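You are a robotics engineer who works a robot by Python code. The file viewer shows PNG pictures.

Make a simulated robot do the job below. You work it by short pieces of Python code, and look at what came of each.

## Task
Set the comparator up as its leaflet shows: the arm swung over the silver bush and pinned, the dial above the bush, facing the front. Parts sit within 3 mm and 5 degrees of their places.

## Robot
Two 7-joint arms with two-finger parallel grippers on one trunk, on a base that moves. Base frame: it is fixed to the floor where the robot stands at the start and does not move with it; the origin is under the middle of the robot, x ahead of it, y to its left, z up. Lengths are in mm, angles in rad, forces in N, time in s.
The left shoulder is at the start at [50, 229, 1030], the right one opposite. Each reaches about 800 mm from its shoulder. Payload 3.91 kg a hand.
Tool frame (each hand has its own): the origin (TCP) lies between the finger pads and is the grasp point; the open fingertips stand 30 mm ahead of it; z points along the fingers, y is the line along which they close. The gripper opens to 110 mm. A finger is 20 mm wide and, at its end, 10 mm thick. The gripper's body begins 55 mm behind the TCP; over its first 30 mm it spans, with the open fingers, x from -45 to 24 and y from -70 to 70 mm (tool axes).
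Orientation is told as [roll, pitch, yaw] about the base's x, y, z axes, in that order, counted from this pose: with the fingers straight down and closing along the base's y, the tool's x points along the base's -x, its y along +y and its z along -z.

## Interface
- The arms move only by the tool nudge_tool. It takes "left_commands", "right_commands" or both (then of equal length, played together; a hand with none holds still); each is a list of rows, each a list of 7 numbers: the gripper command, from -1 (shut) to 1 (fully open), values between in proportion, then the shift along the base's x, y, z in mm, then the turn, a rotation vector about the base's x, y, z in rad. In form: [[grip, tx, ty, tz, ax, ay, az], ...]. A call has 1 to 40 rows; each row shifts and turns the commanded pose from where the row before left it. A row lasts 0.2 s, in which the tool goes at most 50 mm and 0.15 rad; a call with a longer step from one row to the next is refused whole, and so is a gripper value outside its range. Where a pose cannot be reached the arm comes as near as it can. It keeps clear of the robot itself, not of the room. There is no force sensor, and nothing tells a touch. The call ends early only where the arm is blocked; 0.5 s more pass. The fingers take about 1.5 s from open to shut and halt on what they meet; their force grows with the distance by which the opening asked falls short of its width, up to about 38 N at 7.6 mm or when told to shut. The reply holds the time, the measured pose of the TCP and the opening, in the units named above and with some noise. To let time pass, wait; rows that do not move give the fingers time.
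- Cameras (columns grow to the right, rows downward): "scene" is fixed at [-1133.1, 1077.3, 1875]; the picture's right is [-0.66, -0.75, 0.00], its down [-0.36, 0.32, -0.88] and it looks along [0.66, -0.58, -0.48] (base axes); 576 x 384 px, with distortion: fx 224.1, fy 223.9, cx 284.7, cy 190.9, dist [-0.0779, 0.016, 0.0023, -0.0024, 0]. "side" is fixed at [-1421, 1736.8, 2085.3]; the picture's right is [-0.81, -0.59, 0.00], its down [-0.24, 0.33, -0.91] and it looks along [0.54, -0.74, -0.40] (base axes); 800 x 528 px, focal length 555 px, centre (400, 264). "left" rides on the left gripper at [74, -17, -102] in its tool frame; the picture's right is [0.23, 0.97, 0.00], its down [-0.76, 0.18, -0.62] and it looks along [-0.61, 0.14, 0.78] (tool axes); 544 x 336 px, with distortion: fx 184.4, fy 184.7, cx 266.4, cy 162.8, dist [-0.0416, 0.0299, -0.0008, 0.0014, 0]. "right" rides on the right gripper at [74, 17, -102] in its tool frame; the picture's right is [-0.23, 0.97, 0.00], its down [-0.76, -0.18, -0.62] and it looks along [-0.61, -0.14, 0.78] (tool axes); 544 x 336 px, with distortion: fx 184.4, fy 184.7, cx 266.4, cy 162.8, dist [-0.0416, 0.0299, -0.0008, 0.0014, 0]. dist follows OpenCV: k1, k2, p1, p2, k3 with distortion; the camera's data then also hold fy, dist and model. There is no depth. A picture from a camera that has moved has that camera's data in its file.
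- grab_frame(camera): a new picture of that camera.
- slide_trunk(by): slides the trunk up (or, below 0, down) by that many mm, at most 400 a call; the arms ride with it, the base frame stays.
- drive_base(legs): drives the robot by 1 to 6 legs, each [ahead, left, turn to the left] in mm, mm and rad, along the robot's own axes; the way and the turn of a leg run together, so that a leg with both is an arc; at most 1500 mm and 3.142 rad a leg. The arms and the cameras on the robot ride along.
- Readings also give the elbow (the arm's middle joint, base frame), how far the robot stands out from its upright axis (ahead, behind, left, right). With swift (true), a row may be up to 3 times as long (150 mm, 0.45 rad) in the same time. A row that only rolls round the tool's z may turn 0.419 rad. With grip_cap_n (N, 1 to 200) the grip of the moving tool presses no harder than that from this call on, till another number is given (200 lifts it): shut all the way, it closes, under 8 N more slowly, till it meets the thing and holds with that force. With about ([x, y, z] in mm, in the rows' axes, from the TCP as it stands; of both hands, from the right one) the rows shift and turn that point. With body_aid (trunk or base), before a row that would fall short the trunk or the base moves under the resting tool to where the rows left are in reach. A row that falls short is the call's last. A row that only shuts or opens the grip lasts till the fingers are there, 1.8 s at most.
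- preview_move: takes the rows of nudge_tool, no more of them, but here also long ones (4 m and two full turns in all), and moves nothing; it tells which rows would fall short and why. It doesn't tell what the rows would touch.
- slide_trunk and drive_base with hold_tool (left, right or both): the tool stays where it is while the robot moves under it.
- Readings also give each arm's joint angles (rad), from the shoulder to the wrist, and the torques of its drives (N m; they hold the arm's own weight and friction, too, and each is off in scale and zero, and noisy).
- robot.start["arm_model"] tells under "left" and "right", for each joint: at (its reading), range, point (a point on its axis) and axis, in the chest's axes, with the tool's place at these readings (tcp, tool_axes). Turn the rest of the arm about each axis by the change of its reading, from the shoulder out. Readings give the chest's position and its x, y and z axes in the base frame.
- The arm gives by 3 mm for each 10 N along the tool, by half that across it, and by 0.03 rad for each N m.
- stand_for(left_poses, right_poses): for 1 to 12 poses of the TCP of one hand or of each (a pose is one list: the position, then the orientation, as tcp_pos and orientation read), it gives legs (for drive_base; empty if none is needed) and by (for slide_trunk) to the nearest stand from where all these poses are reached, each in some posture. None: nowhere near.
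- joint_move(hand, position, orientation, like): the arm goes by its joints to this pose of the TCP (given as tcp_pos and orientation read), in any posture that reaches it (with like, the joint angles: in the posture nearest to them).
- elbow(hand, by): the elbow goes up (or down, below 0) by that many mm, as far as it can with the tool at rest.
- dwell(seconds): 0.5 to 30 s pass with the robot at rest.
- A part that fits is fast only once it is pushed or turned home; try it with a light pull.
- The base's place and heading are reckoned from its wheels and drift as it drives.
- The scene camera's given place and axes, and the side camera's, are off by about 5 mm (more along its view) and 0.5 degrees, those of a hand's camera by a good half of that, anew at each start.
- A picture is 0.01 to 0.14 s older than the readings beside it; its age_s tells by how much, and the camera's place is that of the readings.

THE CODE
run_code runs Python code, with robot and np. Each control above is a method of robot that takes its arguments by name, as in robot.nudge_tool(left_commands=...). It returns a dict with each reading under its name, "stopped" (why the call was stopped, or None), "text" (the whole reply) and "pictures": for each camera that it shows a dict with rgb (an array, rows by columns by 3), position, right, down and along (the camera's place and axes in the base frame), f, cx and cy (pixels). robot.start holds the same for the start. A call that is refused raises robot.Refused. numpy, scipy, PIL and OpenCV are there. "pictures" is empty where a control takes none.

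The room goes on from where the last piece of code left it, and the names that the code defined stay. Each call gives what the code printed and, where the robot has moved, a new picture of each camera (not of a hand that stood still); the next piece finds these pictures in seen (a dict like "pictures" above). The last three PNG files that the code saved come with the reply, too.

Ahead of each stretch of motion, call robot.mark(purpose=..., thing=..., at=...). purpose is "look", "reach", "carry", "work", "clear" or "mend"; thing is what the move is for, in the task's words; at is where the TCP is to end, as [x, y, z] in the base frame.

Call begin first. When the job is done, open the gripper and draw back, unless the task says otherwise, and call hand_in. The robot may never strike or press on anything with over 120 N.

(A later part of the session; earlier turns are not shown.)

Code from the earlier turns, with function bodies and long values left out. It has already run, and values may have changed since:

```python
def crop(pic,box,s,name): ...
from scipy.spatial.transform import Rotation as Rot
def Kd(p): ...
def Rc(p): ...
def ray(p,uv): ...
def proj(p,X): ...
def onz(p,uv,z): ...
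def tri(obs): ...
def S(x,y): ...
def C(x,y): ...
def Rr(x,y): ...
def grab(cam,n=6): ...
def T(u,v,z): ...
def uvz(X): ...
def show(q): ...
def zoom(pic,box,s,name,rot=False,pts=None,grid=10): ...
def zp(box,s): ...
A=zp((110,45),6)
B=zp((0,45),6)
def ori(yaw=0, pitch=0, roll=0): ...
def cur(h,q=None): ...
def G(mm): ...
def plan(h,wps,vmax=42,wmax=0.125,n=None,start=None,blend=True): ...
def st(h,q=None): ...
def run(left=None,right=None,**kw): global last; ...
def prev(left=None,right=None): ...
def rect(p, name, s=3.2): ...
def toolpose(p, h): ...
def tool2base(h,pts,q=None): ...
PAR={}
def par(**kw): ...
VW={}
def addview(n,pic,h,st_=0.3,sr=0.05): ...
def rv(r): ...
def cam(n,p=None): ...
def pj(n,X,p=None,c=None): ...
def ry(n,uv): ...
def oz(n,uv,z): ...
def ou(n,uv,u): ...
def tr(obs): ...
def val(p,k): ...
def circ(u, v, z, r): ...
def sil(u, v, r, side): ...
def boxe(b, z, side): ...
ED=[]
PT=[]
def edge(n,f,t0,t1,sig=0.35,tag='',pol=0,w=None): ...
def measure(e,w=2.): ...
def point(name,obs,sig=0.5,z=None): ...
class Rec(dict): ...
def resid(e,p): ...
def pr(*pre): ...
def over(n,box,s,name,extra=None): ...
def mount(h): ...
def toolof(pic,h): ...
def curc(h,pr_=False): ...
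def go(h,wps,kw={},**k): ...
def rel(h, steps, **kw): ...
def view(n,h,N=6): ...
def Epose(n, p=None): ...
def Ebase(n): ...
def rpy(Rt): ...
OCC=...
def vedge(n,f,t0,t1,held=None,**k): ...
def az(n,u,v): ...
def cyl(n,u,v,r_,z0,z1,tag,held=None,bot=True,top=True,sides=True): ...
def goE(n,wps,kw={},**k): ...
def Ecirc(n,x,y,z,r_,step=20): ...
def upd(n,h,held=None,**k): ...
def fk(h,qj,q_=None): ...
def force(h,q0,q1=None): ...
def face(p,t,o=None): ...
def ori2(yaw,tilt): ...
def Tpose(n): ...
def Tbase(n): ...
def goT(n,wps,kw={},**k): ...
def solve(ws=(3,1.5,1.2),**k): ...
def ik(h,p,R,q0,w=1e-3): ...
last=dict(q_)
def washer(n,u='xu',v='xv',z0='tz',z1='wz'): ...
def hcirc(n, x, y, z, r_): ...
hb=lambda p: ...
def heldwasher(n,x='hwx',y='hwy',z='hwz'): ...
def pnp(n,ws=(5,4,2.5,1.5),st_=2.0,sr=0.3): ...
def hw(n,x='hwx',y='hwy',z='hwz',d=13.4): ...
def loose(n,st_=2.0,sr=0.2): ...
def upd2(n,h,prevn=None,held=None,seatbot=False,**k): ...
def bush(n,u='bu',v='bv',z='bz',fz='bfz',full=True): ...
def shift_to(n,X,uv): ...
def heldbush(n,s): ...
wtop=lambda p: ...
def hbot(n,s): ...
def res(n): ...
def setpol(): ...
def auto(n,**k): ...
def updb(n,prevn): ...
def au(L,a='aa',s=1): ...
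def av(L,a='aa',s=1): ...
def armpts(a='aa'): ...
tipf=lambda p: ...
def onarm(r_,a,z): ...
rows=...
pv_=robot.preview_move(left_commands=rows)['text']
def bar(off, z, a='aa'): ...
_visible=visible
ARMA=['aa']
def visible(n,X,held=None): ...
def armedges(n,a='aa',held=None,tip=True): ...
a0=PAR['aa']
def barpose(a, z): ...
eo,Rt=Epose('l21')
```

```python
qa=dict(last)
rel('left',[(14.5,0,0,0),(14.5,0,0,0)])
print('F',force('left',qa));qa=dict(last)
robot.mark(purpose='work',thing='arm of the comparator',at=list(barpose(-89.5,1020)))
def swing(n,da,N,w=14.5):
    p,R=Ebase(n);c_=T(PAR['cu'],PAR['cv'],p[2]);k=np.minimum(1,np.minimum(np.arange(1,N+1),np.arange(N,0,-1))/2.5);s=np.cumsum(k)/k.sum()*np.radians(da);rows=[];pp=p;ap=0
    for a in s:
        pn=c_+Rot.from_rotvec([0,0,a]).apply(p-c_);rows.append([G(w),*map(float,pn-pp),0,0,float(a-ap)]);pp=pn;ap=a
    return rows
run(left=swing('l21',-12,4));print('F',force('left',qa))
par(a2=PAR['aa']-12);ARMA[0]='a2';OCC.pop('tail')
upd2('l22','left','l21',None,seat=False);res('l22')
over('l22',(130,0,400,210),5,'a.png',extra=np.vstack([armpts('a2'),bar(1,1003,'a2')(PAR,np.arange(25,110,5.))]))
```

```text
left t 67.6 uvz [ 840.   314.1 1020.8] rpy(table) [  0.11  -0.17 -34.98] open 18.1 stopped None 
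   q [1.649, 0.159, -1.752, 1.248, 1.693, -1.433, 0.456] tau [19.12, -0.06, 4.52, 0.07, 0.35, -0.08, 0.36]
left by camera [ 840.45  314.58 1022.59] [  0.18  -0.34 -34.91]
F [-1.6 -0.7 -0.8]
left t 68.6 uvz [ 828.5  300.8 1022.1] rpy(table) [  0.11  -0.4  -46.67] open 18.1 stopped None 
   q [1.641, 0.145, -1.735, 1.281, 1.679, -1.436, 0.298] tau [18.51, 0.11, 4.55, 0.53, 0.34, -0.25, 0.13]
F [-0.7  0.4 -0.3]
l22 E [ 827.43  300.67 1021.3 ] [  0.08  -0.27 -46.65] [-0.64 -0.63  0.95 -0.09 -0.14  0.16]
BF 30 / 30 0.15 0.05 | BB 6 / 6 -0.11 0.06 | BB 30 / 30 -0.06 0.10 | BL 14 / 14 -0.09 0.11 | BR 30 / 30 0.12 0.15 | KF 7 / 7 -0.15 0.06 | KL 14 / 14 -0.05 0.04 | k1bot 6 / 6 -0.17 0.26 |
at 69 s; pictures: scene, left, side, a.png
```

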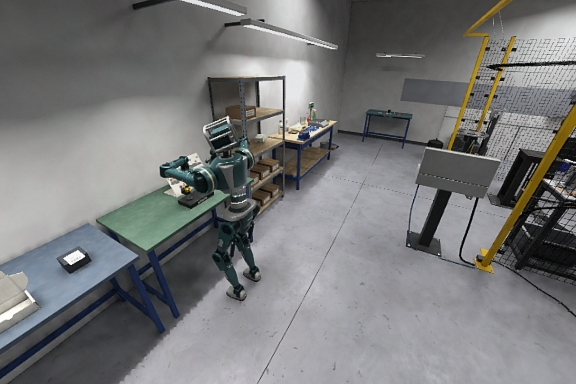

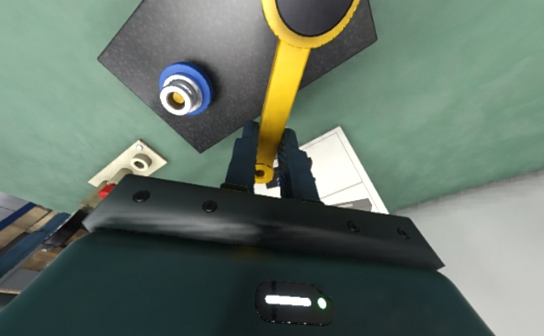

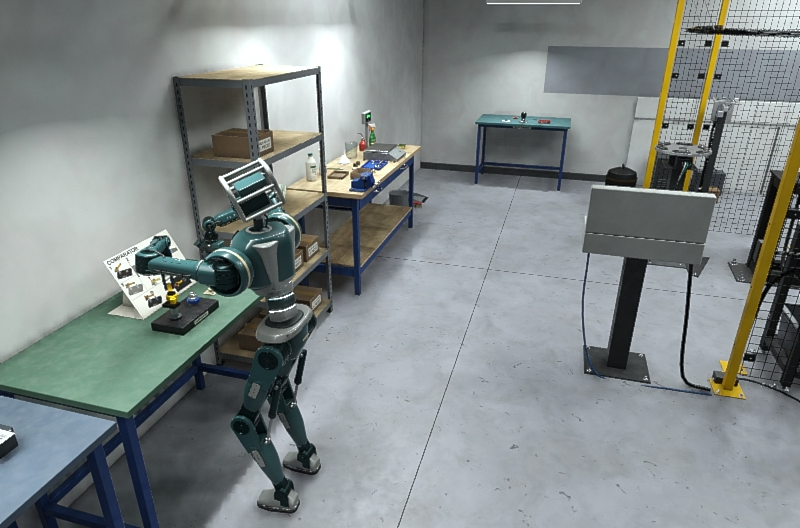

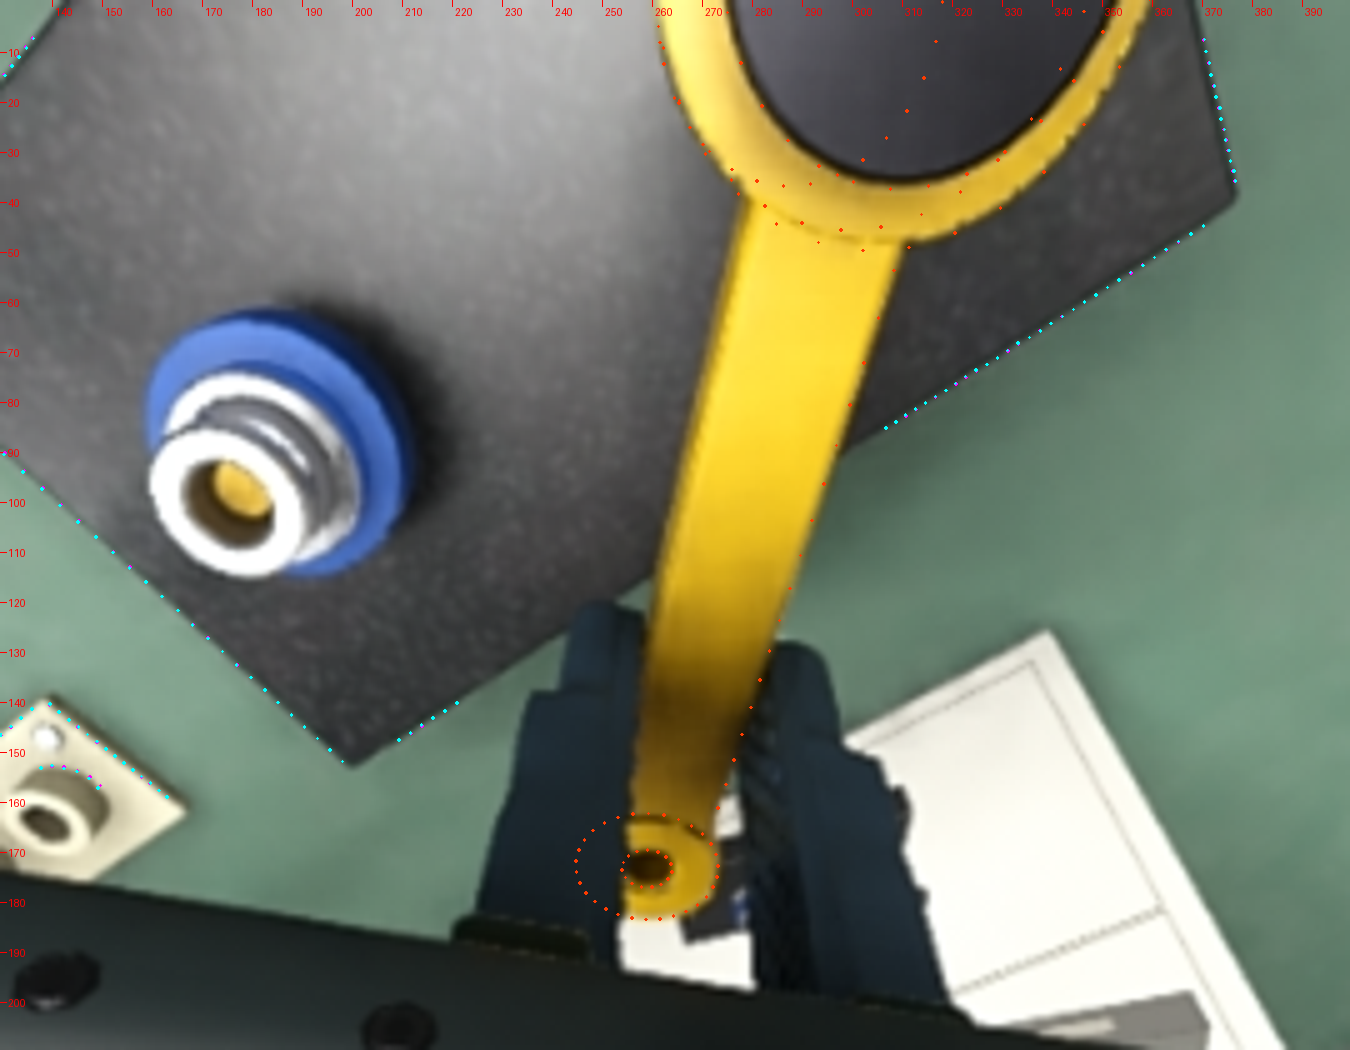

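```python
run(left=swing('l22',-89.5+46.6,10));print('F',force('left',qa))
par(a3=-89.5);ARMA[0]='a3'
upd2('l23','left','l22',None,seat=False);armedges('l23','a3');solve((2,1.5,1.2));res('l23');pr('a3','cu','cv','su','sv','By','Ky','lock')
print('hub->seat',np.degrees(np.arctan2(PAR['sv']-PAR['cv'],PAR['su']-PAR['cu'])),Epose('l23')[0],rpy(Epose('l23')[1]))
over('l23',(130,0,430,210),5,'a.png')
```

```text
left t 71.0 uvz [ 767.8  277.9 1020.8] rpy(table) [  0.11  -0.46 -89.87] open 18.1 stopped None 
   q [1.635, 0.155, -1.709, 1.504, 1.644, -1.438, -0.237] tau [16.53, 0.68, 4.36, 0.23, 0.34, -0.44, 0.14]
F [-0.6  1.1 -2.5]
l23 E [ 767.26  277.1  1020.9 ] [ -0.06  -0.42 -89.86] [-0.19 -0.71  0.82 -0.11 -0.13  0.2 ]
BF 30 / 30 -0.01 0.19 | BB 30 / 30 -0.03 0.06 | bar 24 / 30 -0.14 0.40 | bar 30 / 30 -0.16 0.26 | cap 30 / 30 -0.08 0.26 | tipr 4 / 4 -0.14 0.14 | 
By=0.36(0.08)  Ky=0.40(0.09)  su=768.91(0.51)  sv=234.01(0.50)  cu=767.70(0.57)  cv=365.39(0.59)  locku=768.20(1.10)  lockv=407.14(0.87)  lockz=983.16(1.85)  a3=-89.52(0.17)
hub->seat -89.46832377879957 [ 767.224  276.996 1020.621] [ -0.019  -0.4   -89.907]
at 71 s; pictures: scene, left, side, a.png
```

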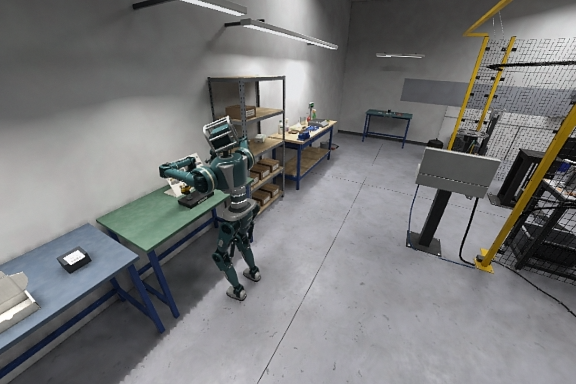

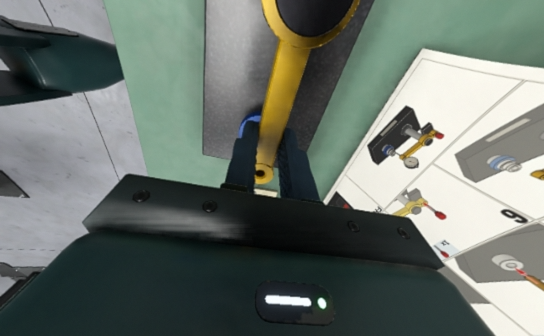

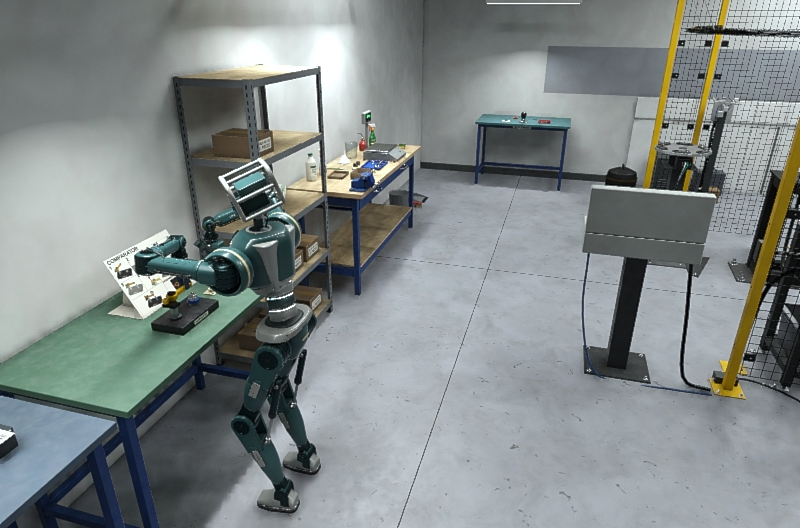

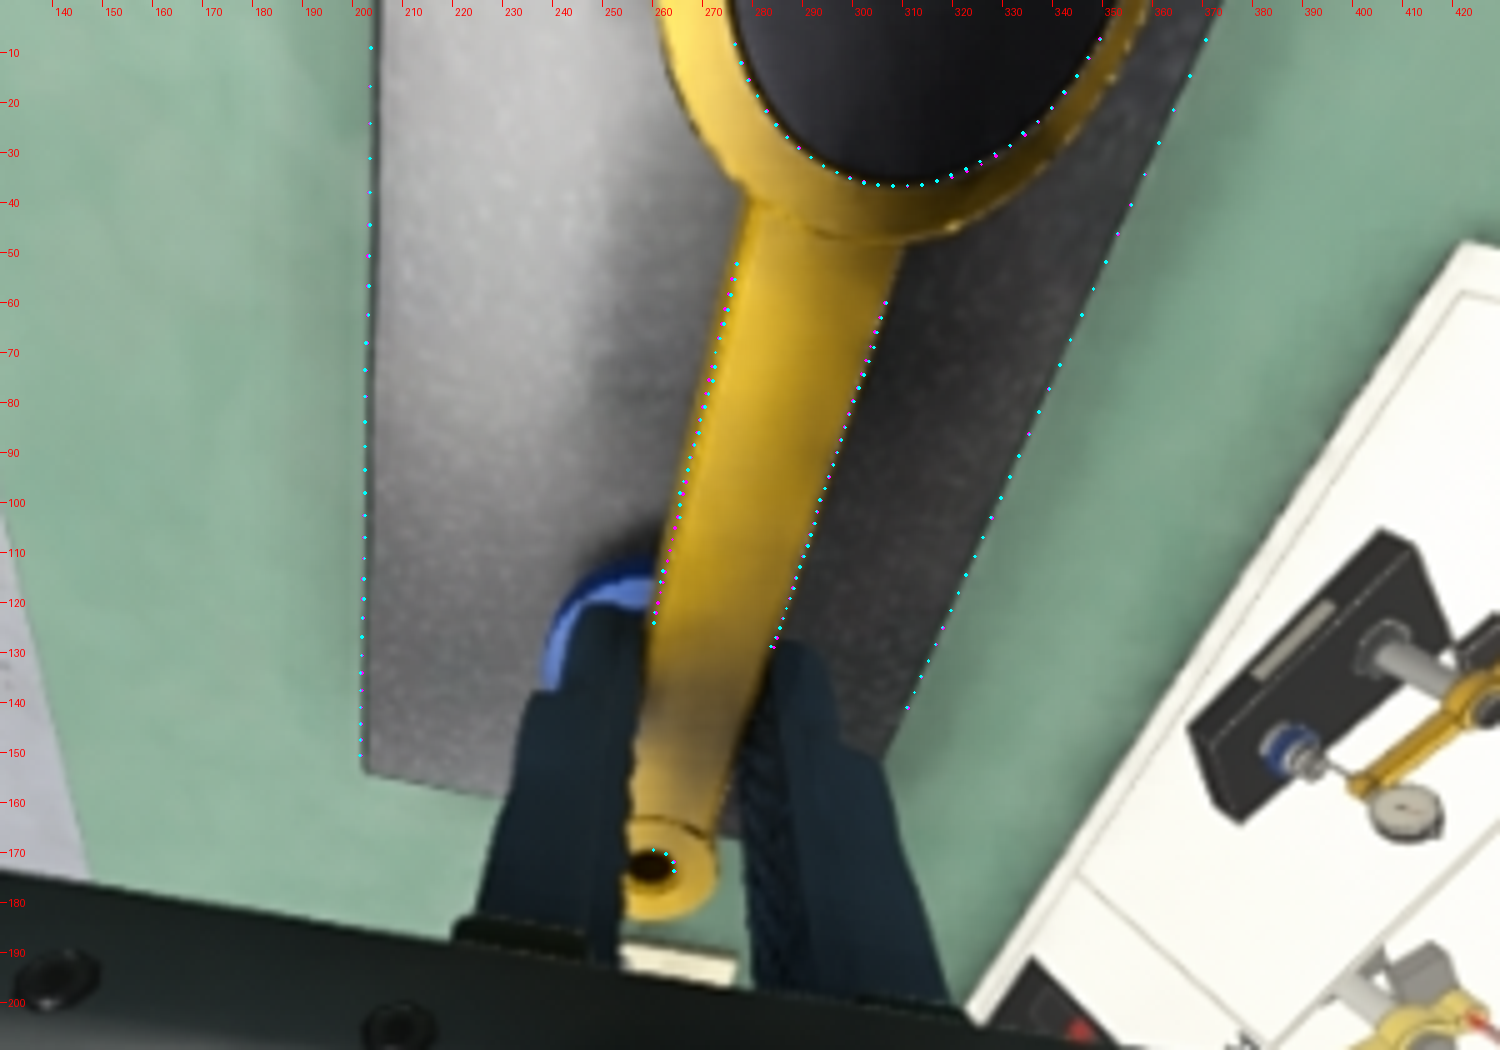

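```python
robot.mark(purpose='clear',thing='arm of the comparator',at=list(T(720,660,1100)))
rel('left',[(42,0,0,0)])
goE('l23',[(T(767.2,277,1045),ori(-90),42),(T(770,295,1068),ori(-90),42),(T(784,345,1078),ori(-90),42)],vmax=28)
par(a4=PAR['a3']);ARMA[0]='a4'
OCC['tail']=('c',au('aT','a4',-1),av('aT','a4',-1),'aQ','az0','az1')
upd2('l24','left','l23',None,seat=False);armedges('l24','a4');solve((2,1.5,1.2));res('l24');pr('a4','cu','cv')
over('l24',(200,0,340,170),7,'a.png',extra=armpts('a4'))
im=VW['l24']['pic'];zoom(im,(235,0,300,65),16,'b.png',grid=5)
```

```text
left t 71.8 uvz [ 767.8  278.3 1022. ] rpy(table) [ -0.11   0.06 -89.53] open 41.9 stopped None 
   q [1.635, 0.152, -1.71, 1.499, 1.648, -1.445, -0.232] tau [18.48, 0.01, 4.85, -0.76, 0.01, -0.02, 0.06]
left by camera [ 767.19  278.59 1022.91] [ -0.18  -0.05 -89.43]
left t 73.5 uvz [ 784.5  347.1 1078.3] rpy(table) [  0.34   0.17 -89.53] open 41.9 stopped None 
   q [1.742, 0.344, -1.67, 1.587, 1.726, -1.529, -0.34] tau [17.32, 0.74, 4.61, -1.28, -0.02, -0.01, -0.04]
l24 E [ 784.    345.93 1078.5 ] [  0.15   0.15 -89.55] [-1.38 -1.05  0.2  -0.07  0.01  0.17]
BF 30 / 30 -0.06 0.17 | BB 30 / 30 0.05 0.11 | BL 30 / 30 0.06 0.11 | BR 11 / 11 -0.04 0.13 | bar 21 / 27 -0.06 0.32 | cap 30 / 30 0.19 0.31 | 
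cu=767.87(0.54)  cv=365.38(0.56)  a4=-89.96(0.26)
at 73 s; pictures: scene, left, side, a.png, b.png
```

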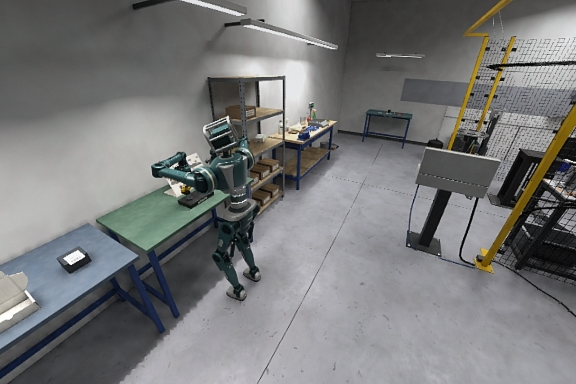

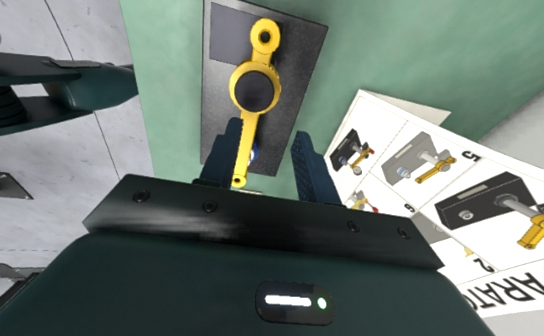

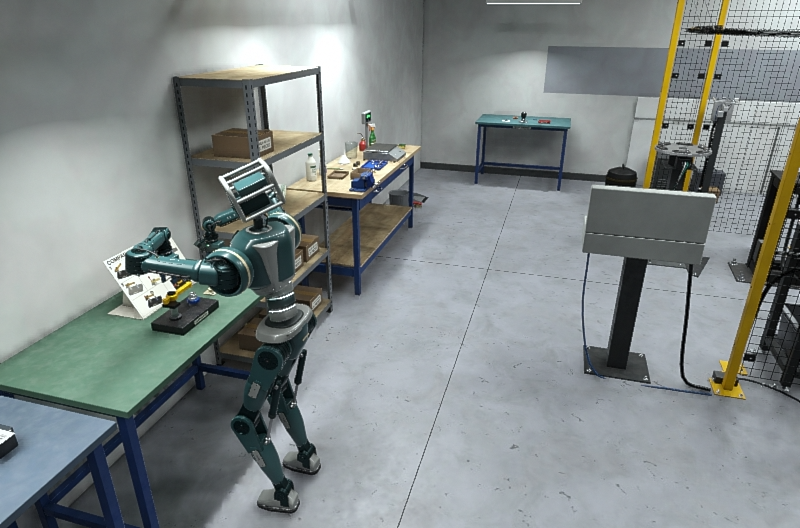

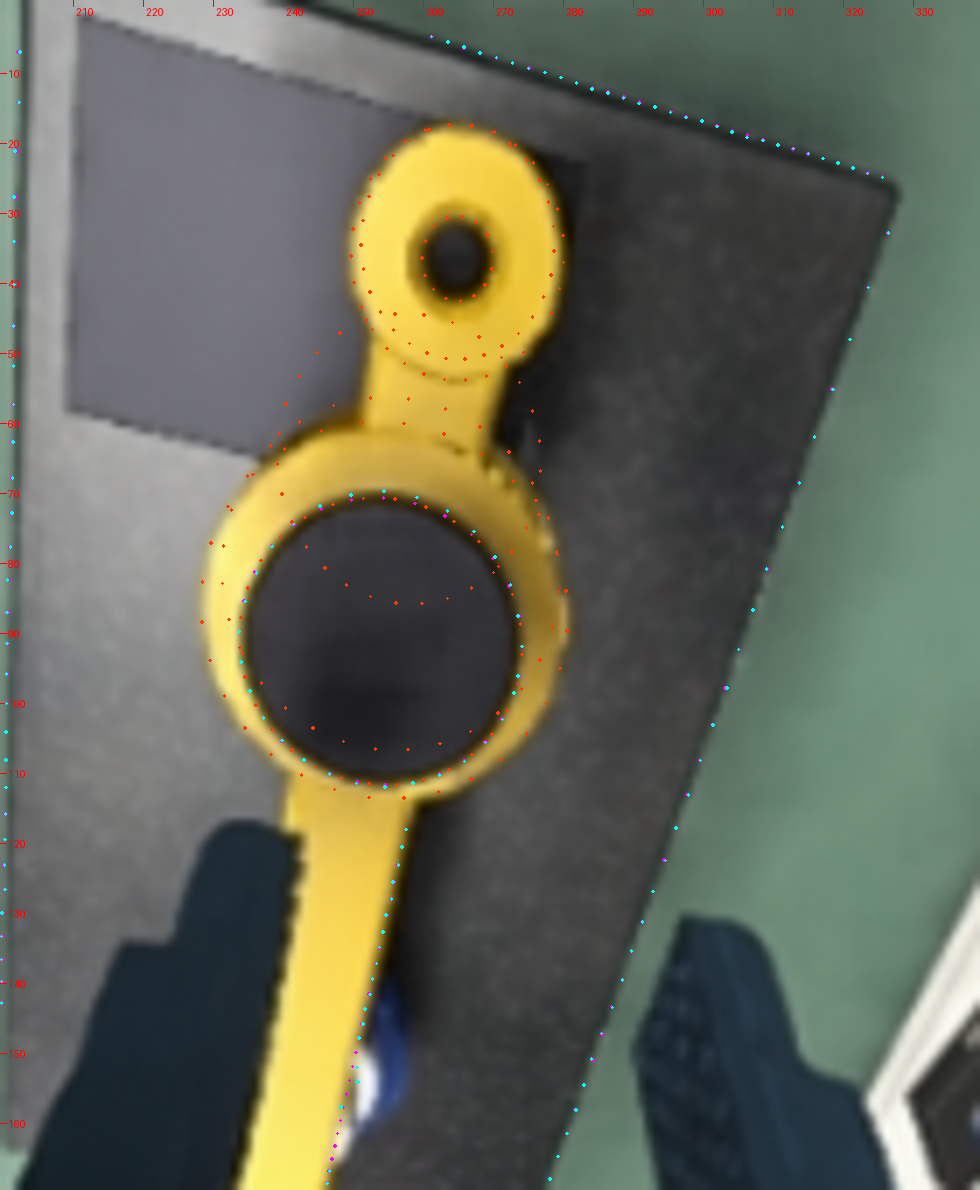

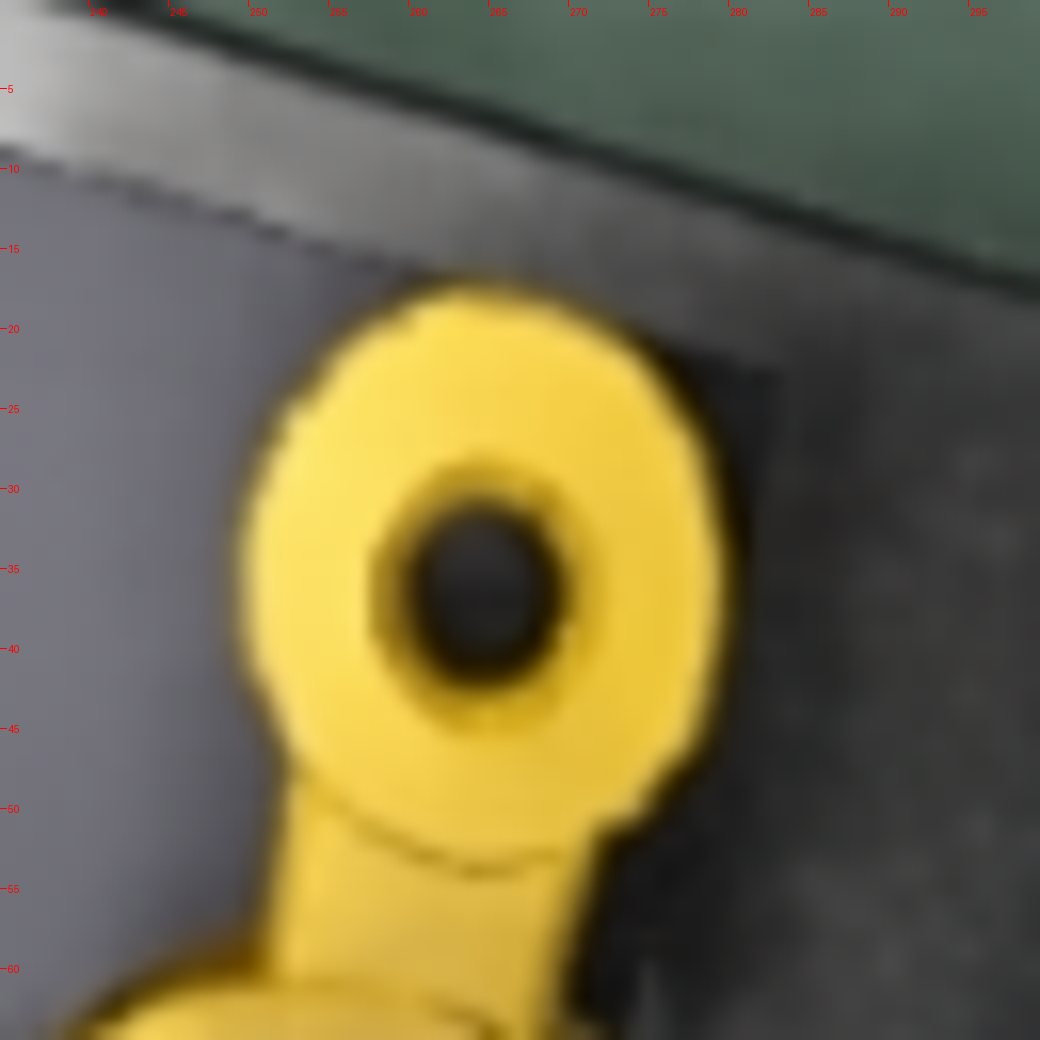

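```python
vedge('l24',circ(au('aT','a4',-1),av('aT','a4',-1),'az1','aQ'),-30,210,tag='tail');edge('l24',circ(au('aT','a4',-1),av('aT','a4',-1),lambda p:p['az1']-1.5,'aq'),0,345,tag='tailh')
edge('l24',circ(au('aL','a4'),av('aL','a4'),lambda p:p['az1']-.7,'ar'),0,340,tag='tipr')
solve((1.5,1.2));pr('a4','aT','aq','cu','cv','k2','k3','nz','nr','Kz','mr')
t=np.arange(0,360,15)
def pinpts(zs=894,zh=899): return np.vstack([circ('k2u','k2v',zs,'k2R')(PAR,t),circ('k2u','k2v',zh,'nr')(PAR,t),circ('k2u','k2v','nz','nr')(PAR,t)])
over('r8',(0,140,180,260),8,'a.png',extra=pinpts(897,901));over('r4',(165,110,235,195),12,'b.png',extra=pinpts(897,901));over('l21',(0,100,140,240),8,'c.png',extra=pinpts(897,901))
```

```text
mrt0=0.58(0.47)  mrr0=0.09(0.06)  mrt1=-0.75(0.85)  mrr1=0.18(0.06)  mrt2=-1.83(1.06)  mrr2=0.11(0.07)  Kz=857.66(1.31)  k2u=810.59(0.51)  k2v=-14.82(0.51)  k2R=11.94(0.03)  k2z=893.00(30.00)  nz=917.60(1.30)  nr=10.28(0.11)  k3u=810.86(0.55)  k3v=-79.77(0.57)  k3R=13.89(0.04)  k3z=925.00(30.00)  cu=767.80(0.54)  cv=365.27(0.55)  aT=41.86(0.15)  aq=4.08(0.08)  a4=-90.01(0.16)
at 73 s; pictures: a.png, b.png, c.png
```

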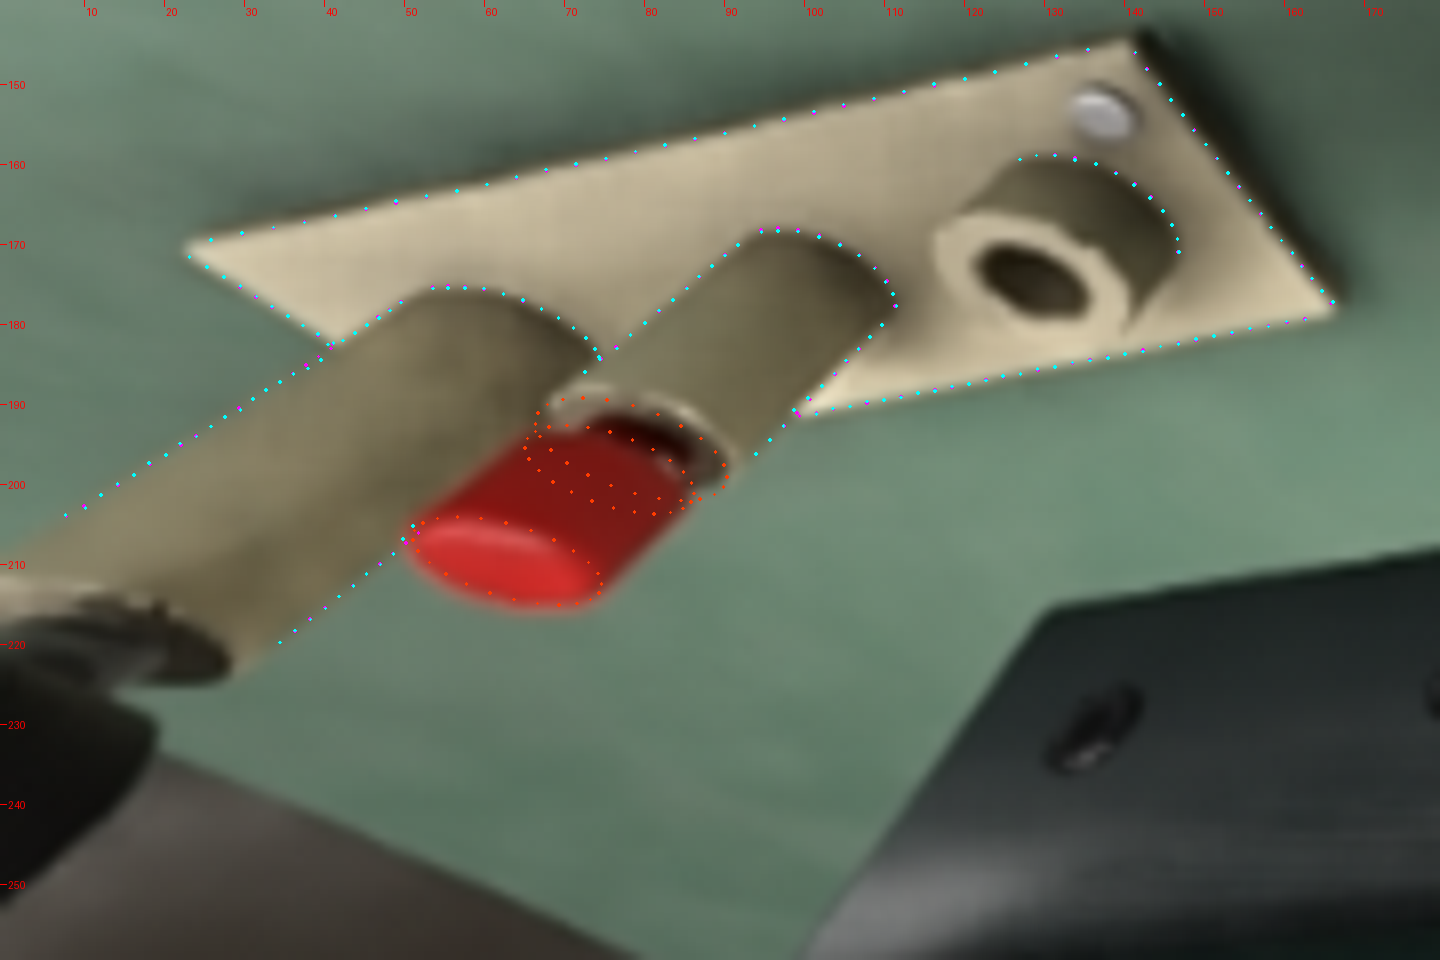

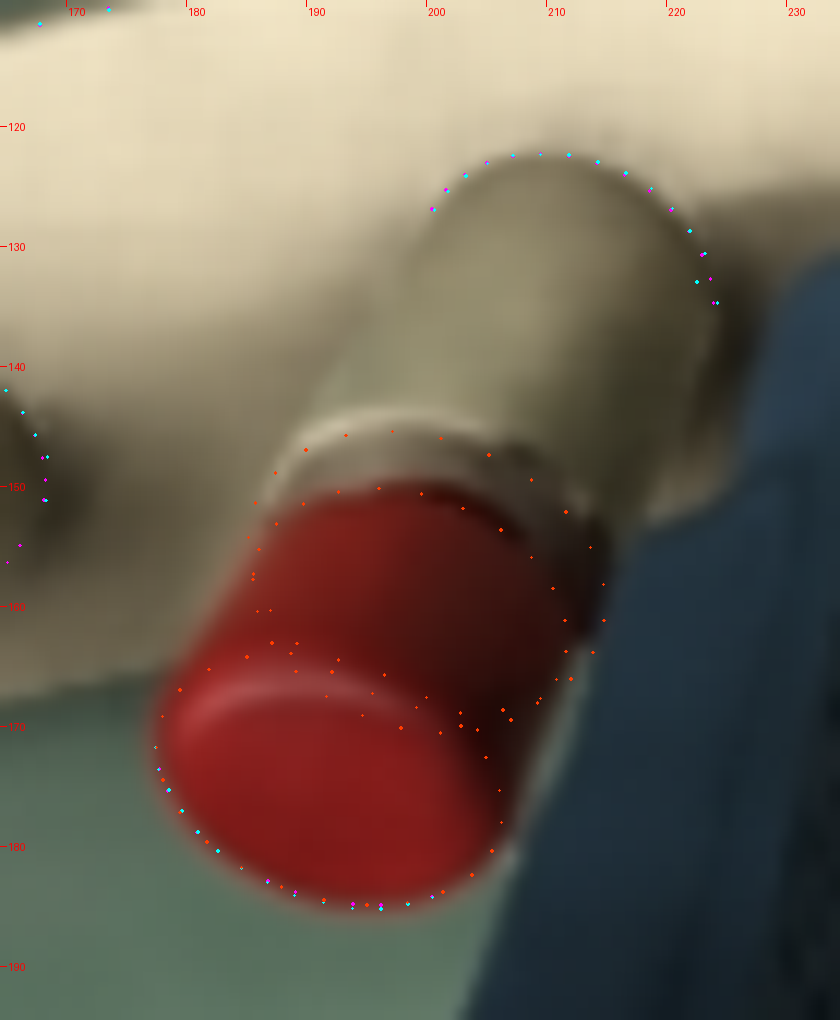

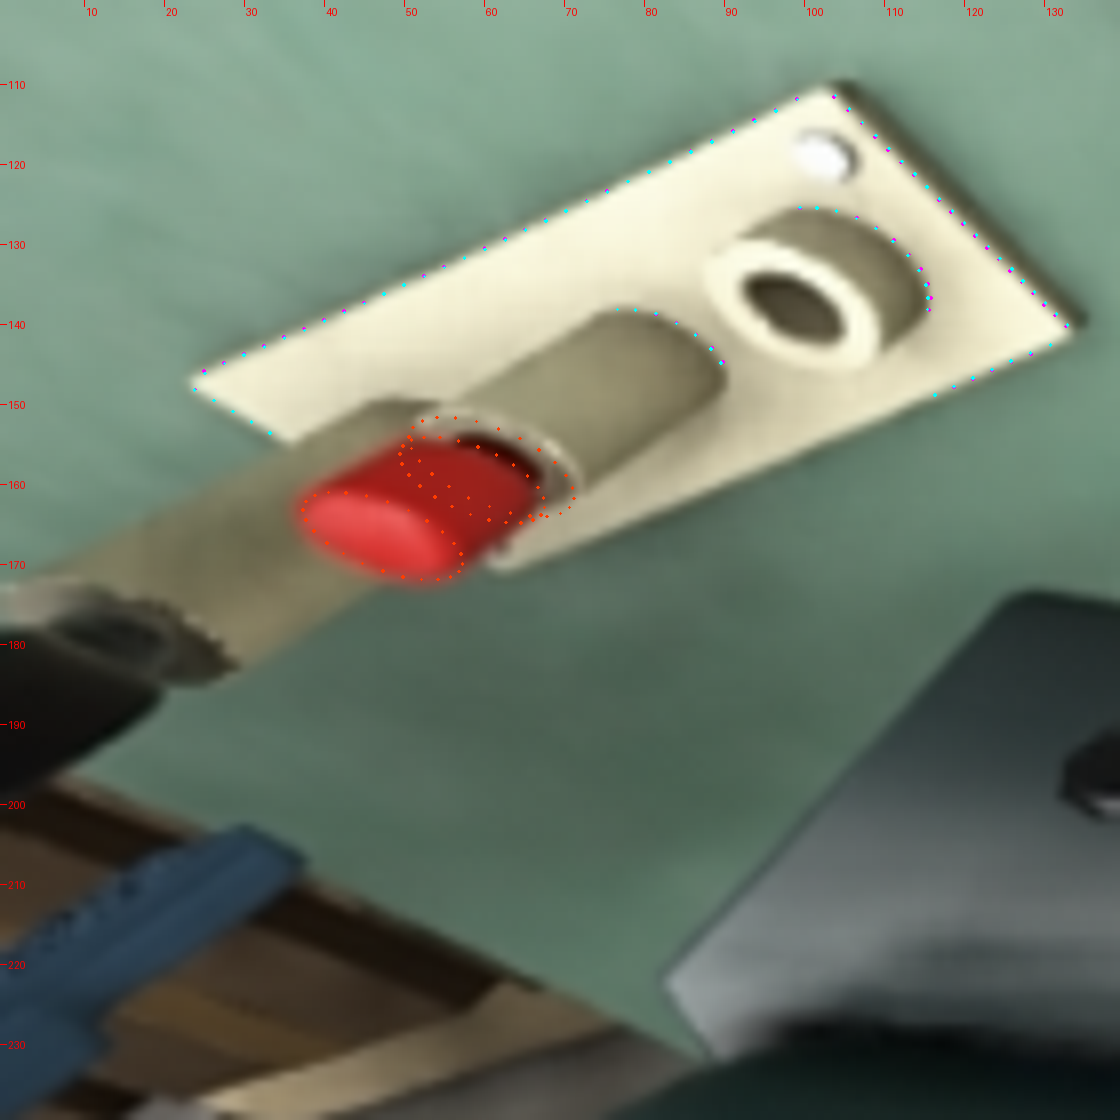

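```python
upd2('r14','right',None,None,seat=False);res('r14');print(Tpose('r14')[0],rpy(Tpose('r14')[1]))
zoom(VW['r14']['pic'],(205,70,335,200),6,'b.png',pts=pj('r14',pinpts(896,901)))
robot.mark(purpose='reach',thing='red pin',at=list(T(PAR['k2u'],PAR['k2v'],931)))
rowsL=plan('left',[(T(765,480,1100),ori(-85),42),(T(720,670,1105),ori(-70),42)],start=Ebase('l24'))
rowsR=plan('right',[(T(PAR['k2u'],PAR['k2v'],965),ori(-90),40),(T(PAR['k2u'],PAR['k2v'],931.5),ori(-90),40)],start=Tbase('r14'),n=len(rowsL))
pv_=robot.preview_move(left_commands=rowsL,right_commands=rowsR)['text'];assert 'short' not in pv_,pv_
run(left=rowsL,right=rowsR)
upd2('r15','right',None,None,seat=False);res('r15');print(Tpose('r15')[0],rpy(Tpose('r15')[1]))
over('r15',(205,70,335,200),8,'a.png',extra=pinpts(896,901))
```

```text
r14 E [ 814.95  -14.81 1001.38] [ -0.36   0.2  -89.92] [ 1.59  1.15 -1.31 -0.05  0.32  0.24]
KF 30 / 30 0.21 0.08 | KB 30 / 30 0.39 0.11 | KL 21 / 21 0.08 0.12 | k1bot 17 / 17 -0.19 0.43 | k2bot 11 / 11 0.18 0.23 | k2sil 2 / 4 0.57 0.36 | k2sil 3 / 4 0.31 0.12 | k3bot 10 / 10 -0.14 0.11 | k3sil 3 / 4 -0.01 0.11 | k3sil 4 / 4 0.12 0.04 | 
[ 814.43   -16.29  1000.281] [ -0.139   0.237 -89.892]
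left t 75.9 uvz [ 720.4  672.8 1106.1] rpy(table) [ -0.06  -0.17 -70.16] open 41.9 stopped None 
   q [1.81, 1.297, -1.642, 1.915, 1.688, -1.696, -0.613] tau [10.38, -1.89, 4.51, -0.35, -0.09, -0.08, -0.01]
right t 75.9 uvz [806.1 -14.2 929.6] rpy(table) [  0.46  -0.23 -89.93] open 40.0 stopped None 
   q [1.731, 0.908, -2.168, 1.592, -1.482, 1.098, -0.927] tau [12.63, -2.23, 5.57, -1.31, 0.19, 0.05, -0.1]
r15 E [810.34 -12.83 932.4 ] [ -0.82  -0.26 -89.91] [ 3.4   0.6  -2.09  0.18  0.87  0.71]
KF 12 / 12 0.16 0.08 | KF 30 / 30 0.13 0.07 | KB 30 / 30 0.41 0.13 | KL 20 / 20 0.01 0.11 | k1bot 21 / 22 -0.25 0.59 | k2bot 14 / 14 0.09 0.34 | k2sil 5 / 7 0.07 0.37 | k2sil 7 / 7 0.42 0.27 | k3bot 6 / 6 -0.07 0.55 | k3sil 4 / 4 -0.10 0.45 | k3sil 4 / 4 0.07 0.05 | 
[809.829 -14.319 931.308] [ -0.593  -0.218 -89.881]
at 76 s; pictures: scene, right, left, side, b.png, a.png
```

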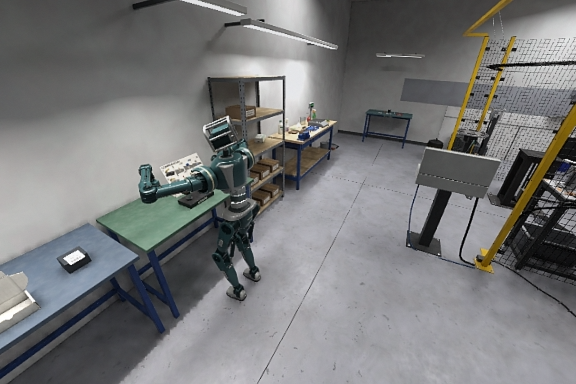

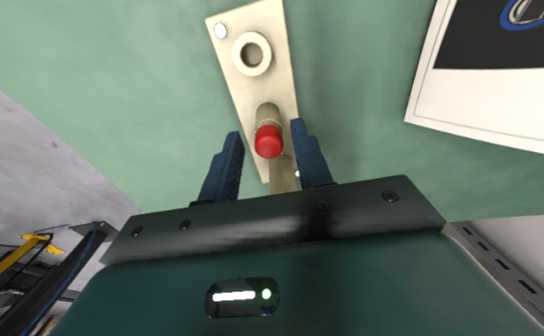

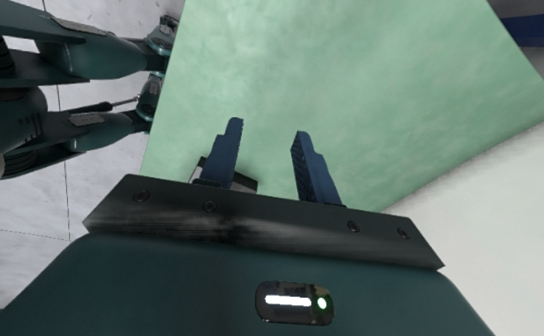

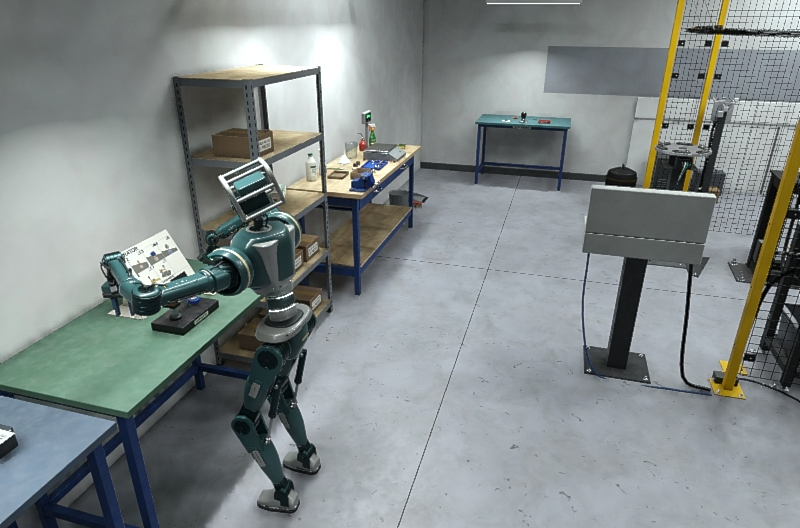

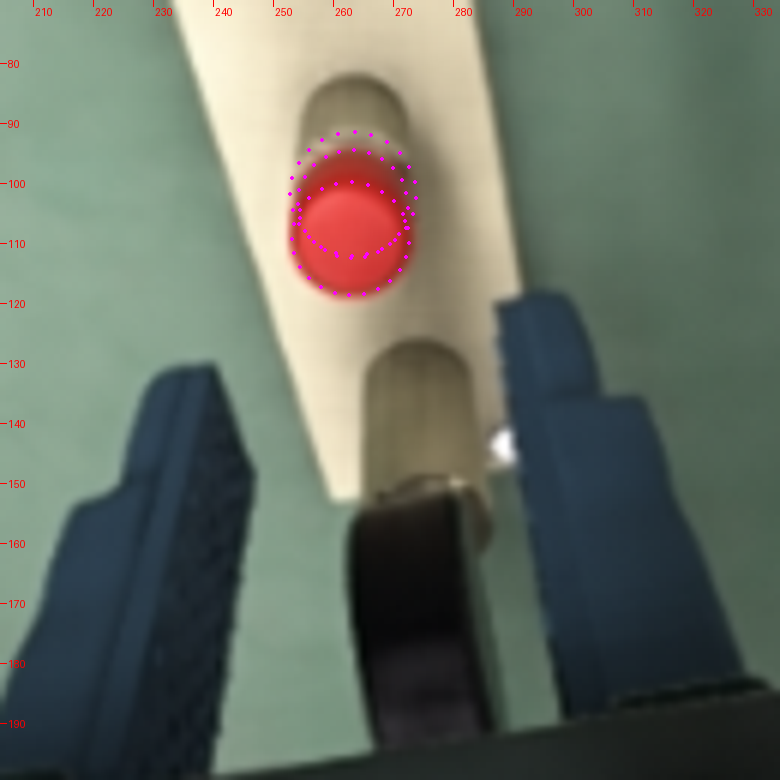

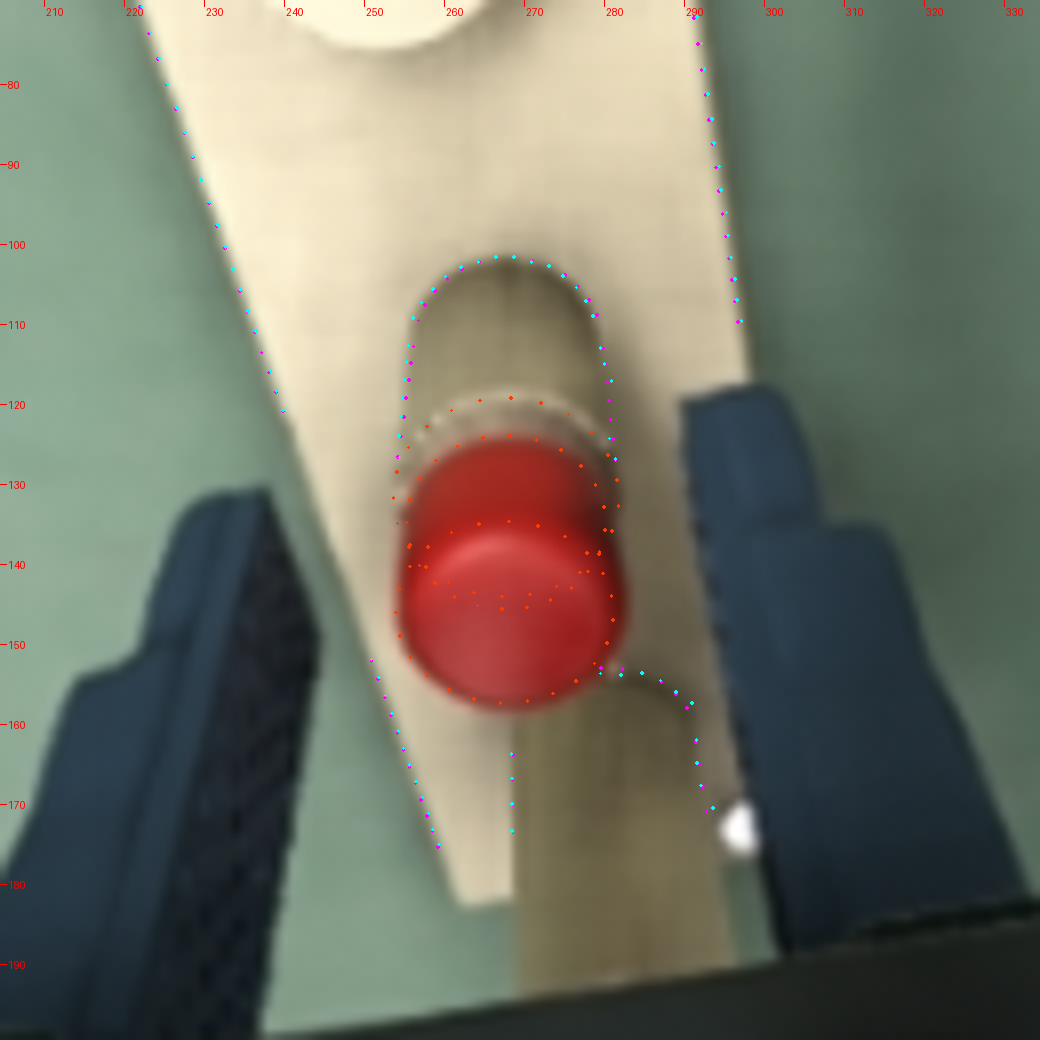

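```python
ED[:]=[e for e in ED if not(e['n'] in('r14','r15') and e['tag']=='k1bot')]
def rackfit(n,pin=True,held=None):
    ED[:]=[e for e in ED if not(e['n']==n and e['tag']=='k1bot')]
    for a in 'tr':
        for i in range(3): PAR[f'{n}_{a}{i}']=0
    for e in ED:
        if e['n']==n: e['w']=None
    pnp(n,ws=(4,3,2),sr=.12)
    vedge(n,circ('k1u','k1v','k1z','k1r'),0,350,held,tag='k1hole',w=2)
    if pin: a=az(n,'k2u','k2v');vedge(n,circ('k2u','k2v','nz','nr'),a+80,a+280,tag='pintop')
    loose(n,1.5,.12)
rackfit('r14');rackfit('r15');edge('r13',circ('k1u','k1v','k1z','k1r'),0,350,tag='k1hole',w=2)
solve((1.5,1.2,1.2));res('r15');pr('r15','r14','k1','k2','nz','nr','mr')
eo,Rt=Epose('r15');print(eo,rpy(Rt),Tpose('r15')[0],'head top in E',(np.array([PAR['k2u'],PAR['k2v'],PAR['nz']])-eo)@Rt)
over('r15',(195,0,335,200),6,'a.png')
```

```text
KF 12 / 12 0.29 0.07 | KF 30 / 30 0.33 0.08 | KB 30 / 30 0.32 0.12 | KL 20 / 20 0.11 0.12 | k2bot 14 / 14 0.06 0.29 | k2sil 5 / 7 0.27 0.42 | k2sil 7 / 7 0.57 0.12 | k3bot 6 / 6 0.09 0.47 | k3sil 4 / 4 -0.00 0.39 | k3sil 4 / 4 0.17 0.04 | k1hole 30 / 30 -0.02 0.32 | pintop 20 / 20 0.53 0.24 | 
mrt0=0.71(0.43)  mrr0=0.10(0.06)  mrt1=-0.81(0.84)  mrr1=0.19(0.06)  mrt2=-1.95(1.05)  mrr2=0.13(0.07)  k1u=809.94(0.44)  k1v=40.73(0.43)  k1z=871.22(1.34)  k1R=14.47(0.06)  k1r=8.68(0.08)  k2u=810.52(0.46)  k2v=-14.73(0.46)  k2R=11.93(0.03)  k2z=893.00(30.00)  nz=917.65(1.30)  nr=10.45(0.10)  r14_t0=0.19(0.66)  r14_r0=0.00(0.11)  r14_t1=0.66(0.61)  r14_r1=0.05(0.10)  r14_t2=-0.88(0.54)  r14_r2=0.09(0.09)  r15_t0=0.41(0.60)  r15_r0=0.10(0.10)  r15_t1=0.69(0.54)  r15_r1=0.10(0.09)  r15_t2=-1.68(0.44)  r15_r2=0.15(0.08)
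[809.193 -12.663 932.077] [  0.101  -0.413 -89.869] [808.562 -14.228 930.918] head top in E [-1.964  1.3   14.441]
at 76 s; pictures: a.png
```

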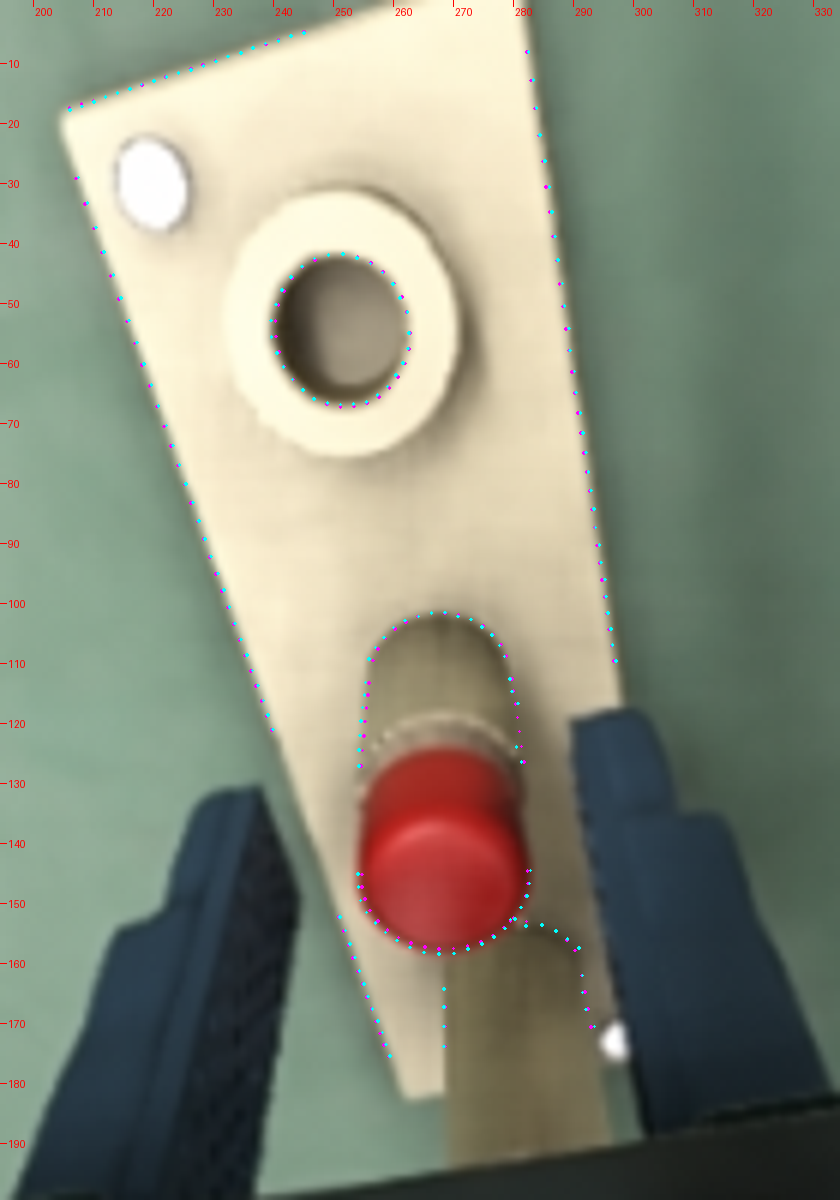

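```python
rel('right',[(30,1.5,0,0),(8,0,0,0),(8,0,0,0)])
view('r16','right');auto('r16',held=(13,10,70),seat=False);rackfit('r16',pin=False);solve((1.5,1.2));res('r16')
eo,Rt=Epose('r16');print(eo,rpy(Rt),'head top in E',(np.array([PAR['k2u'],PAR['k2v'],PAR['nz']])-eo)@Rt)
over('r16',(230,90,305,175),12,'a.png',extra=pinpts(896,901))
```

```text
right t 76.7 uvz [808.9 -13.2 929.6] rpy(table) [  0.46  -0.23 -89.93] open 20.1 stopped None 
   q [1.73, 0.902, -2.166, 1.585, -1.478, 1.098, -0.929] tau [13.06, -2.0, 5.43, -1.23, 0.16, 0.07, -0.05]
right by camera [809.   -14.92 930.32] [  0.53  -0.21 -89.96]
KF 30 / 30 0.11 0.08 | KB 30 / 30 0.21 0.11 | KL 20 / 20 0.06 0.15 | k3sil 5 / 5 0.24 0.03 | k1hole 30 / 30 0.03 0.36 | 
[810.315 -12.227 932.267] [  0.228  -0.236 -89.865] head top in E [-2.486  0.05  14.637]
at 77 s; pictures: scene, right, side, a.png
```

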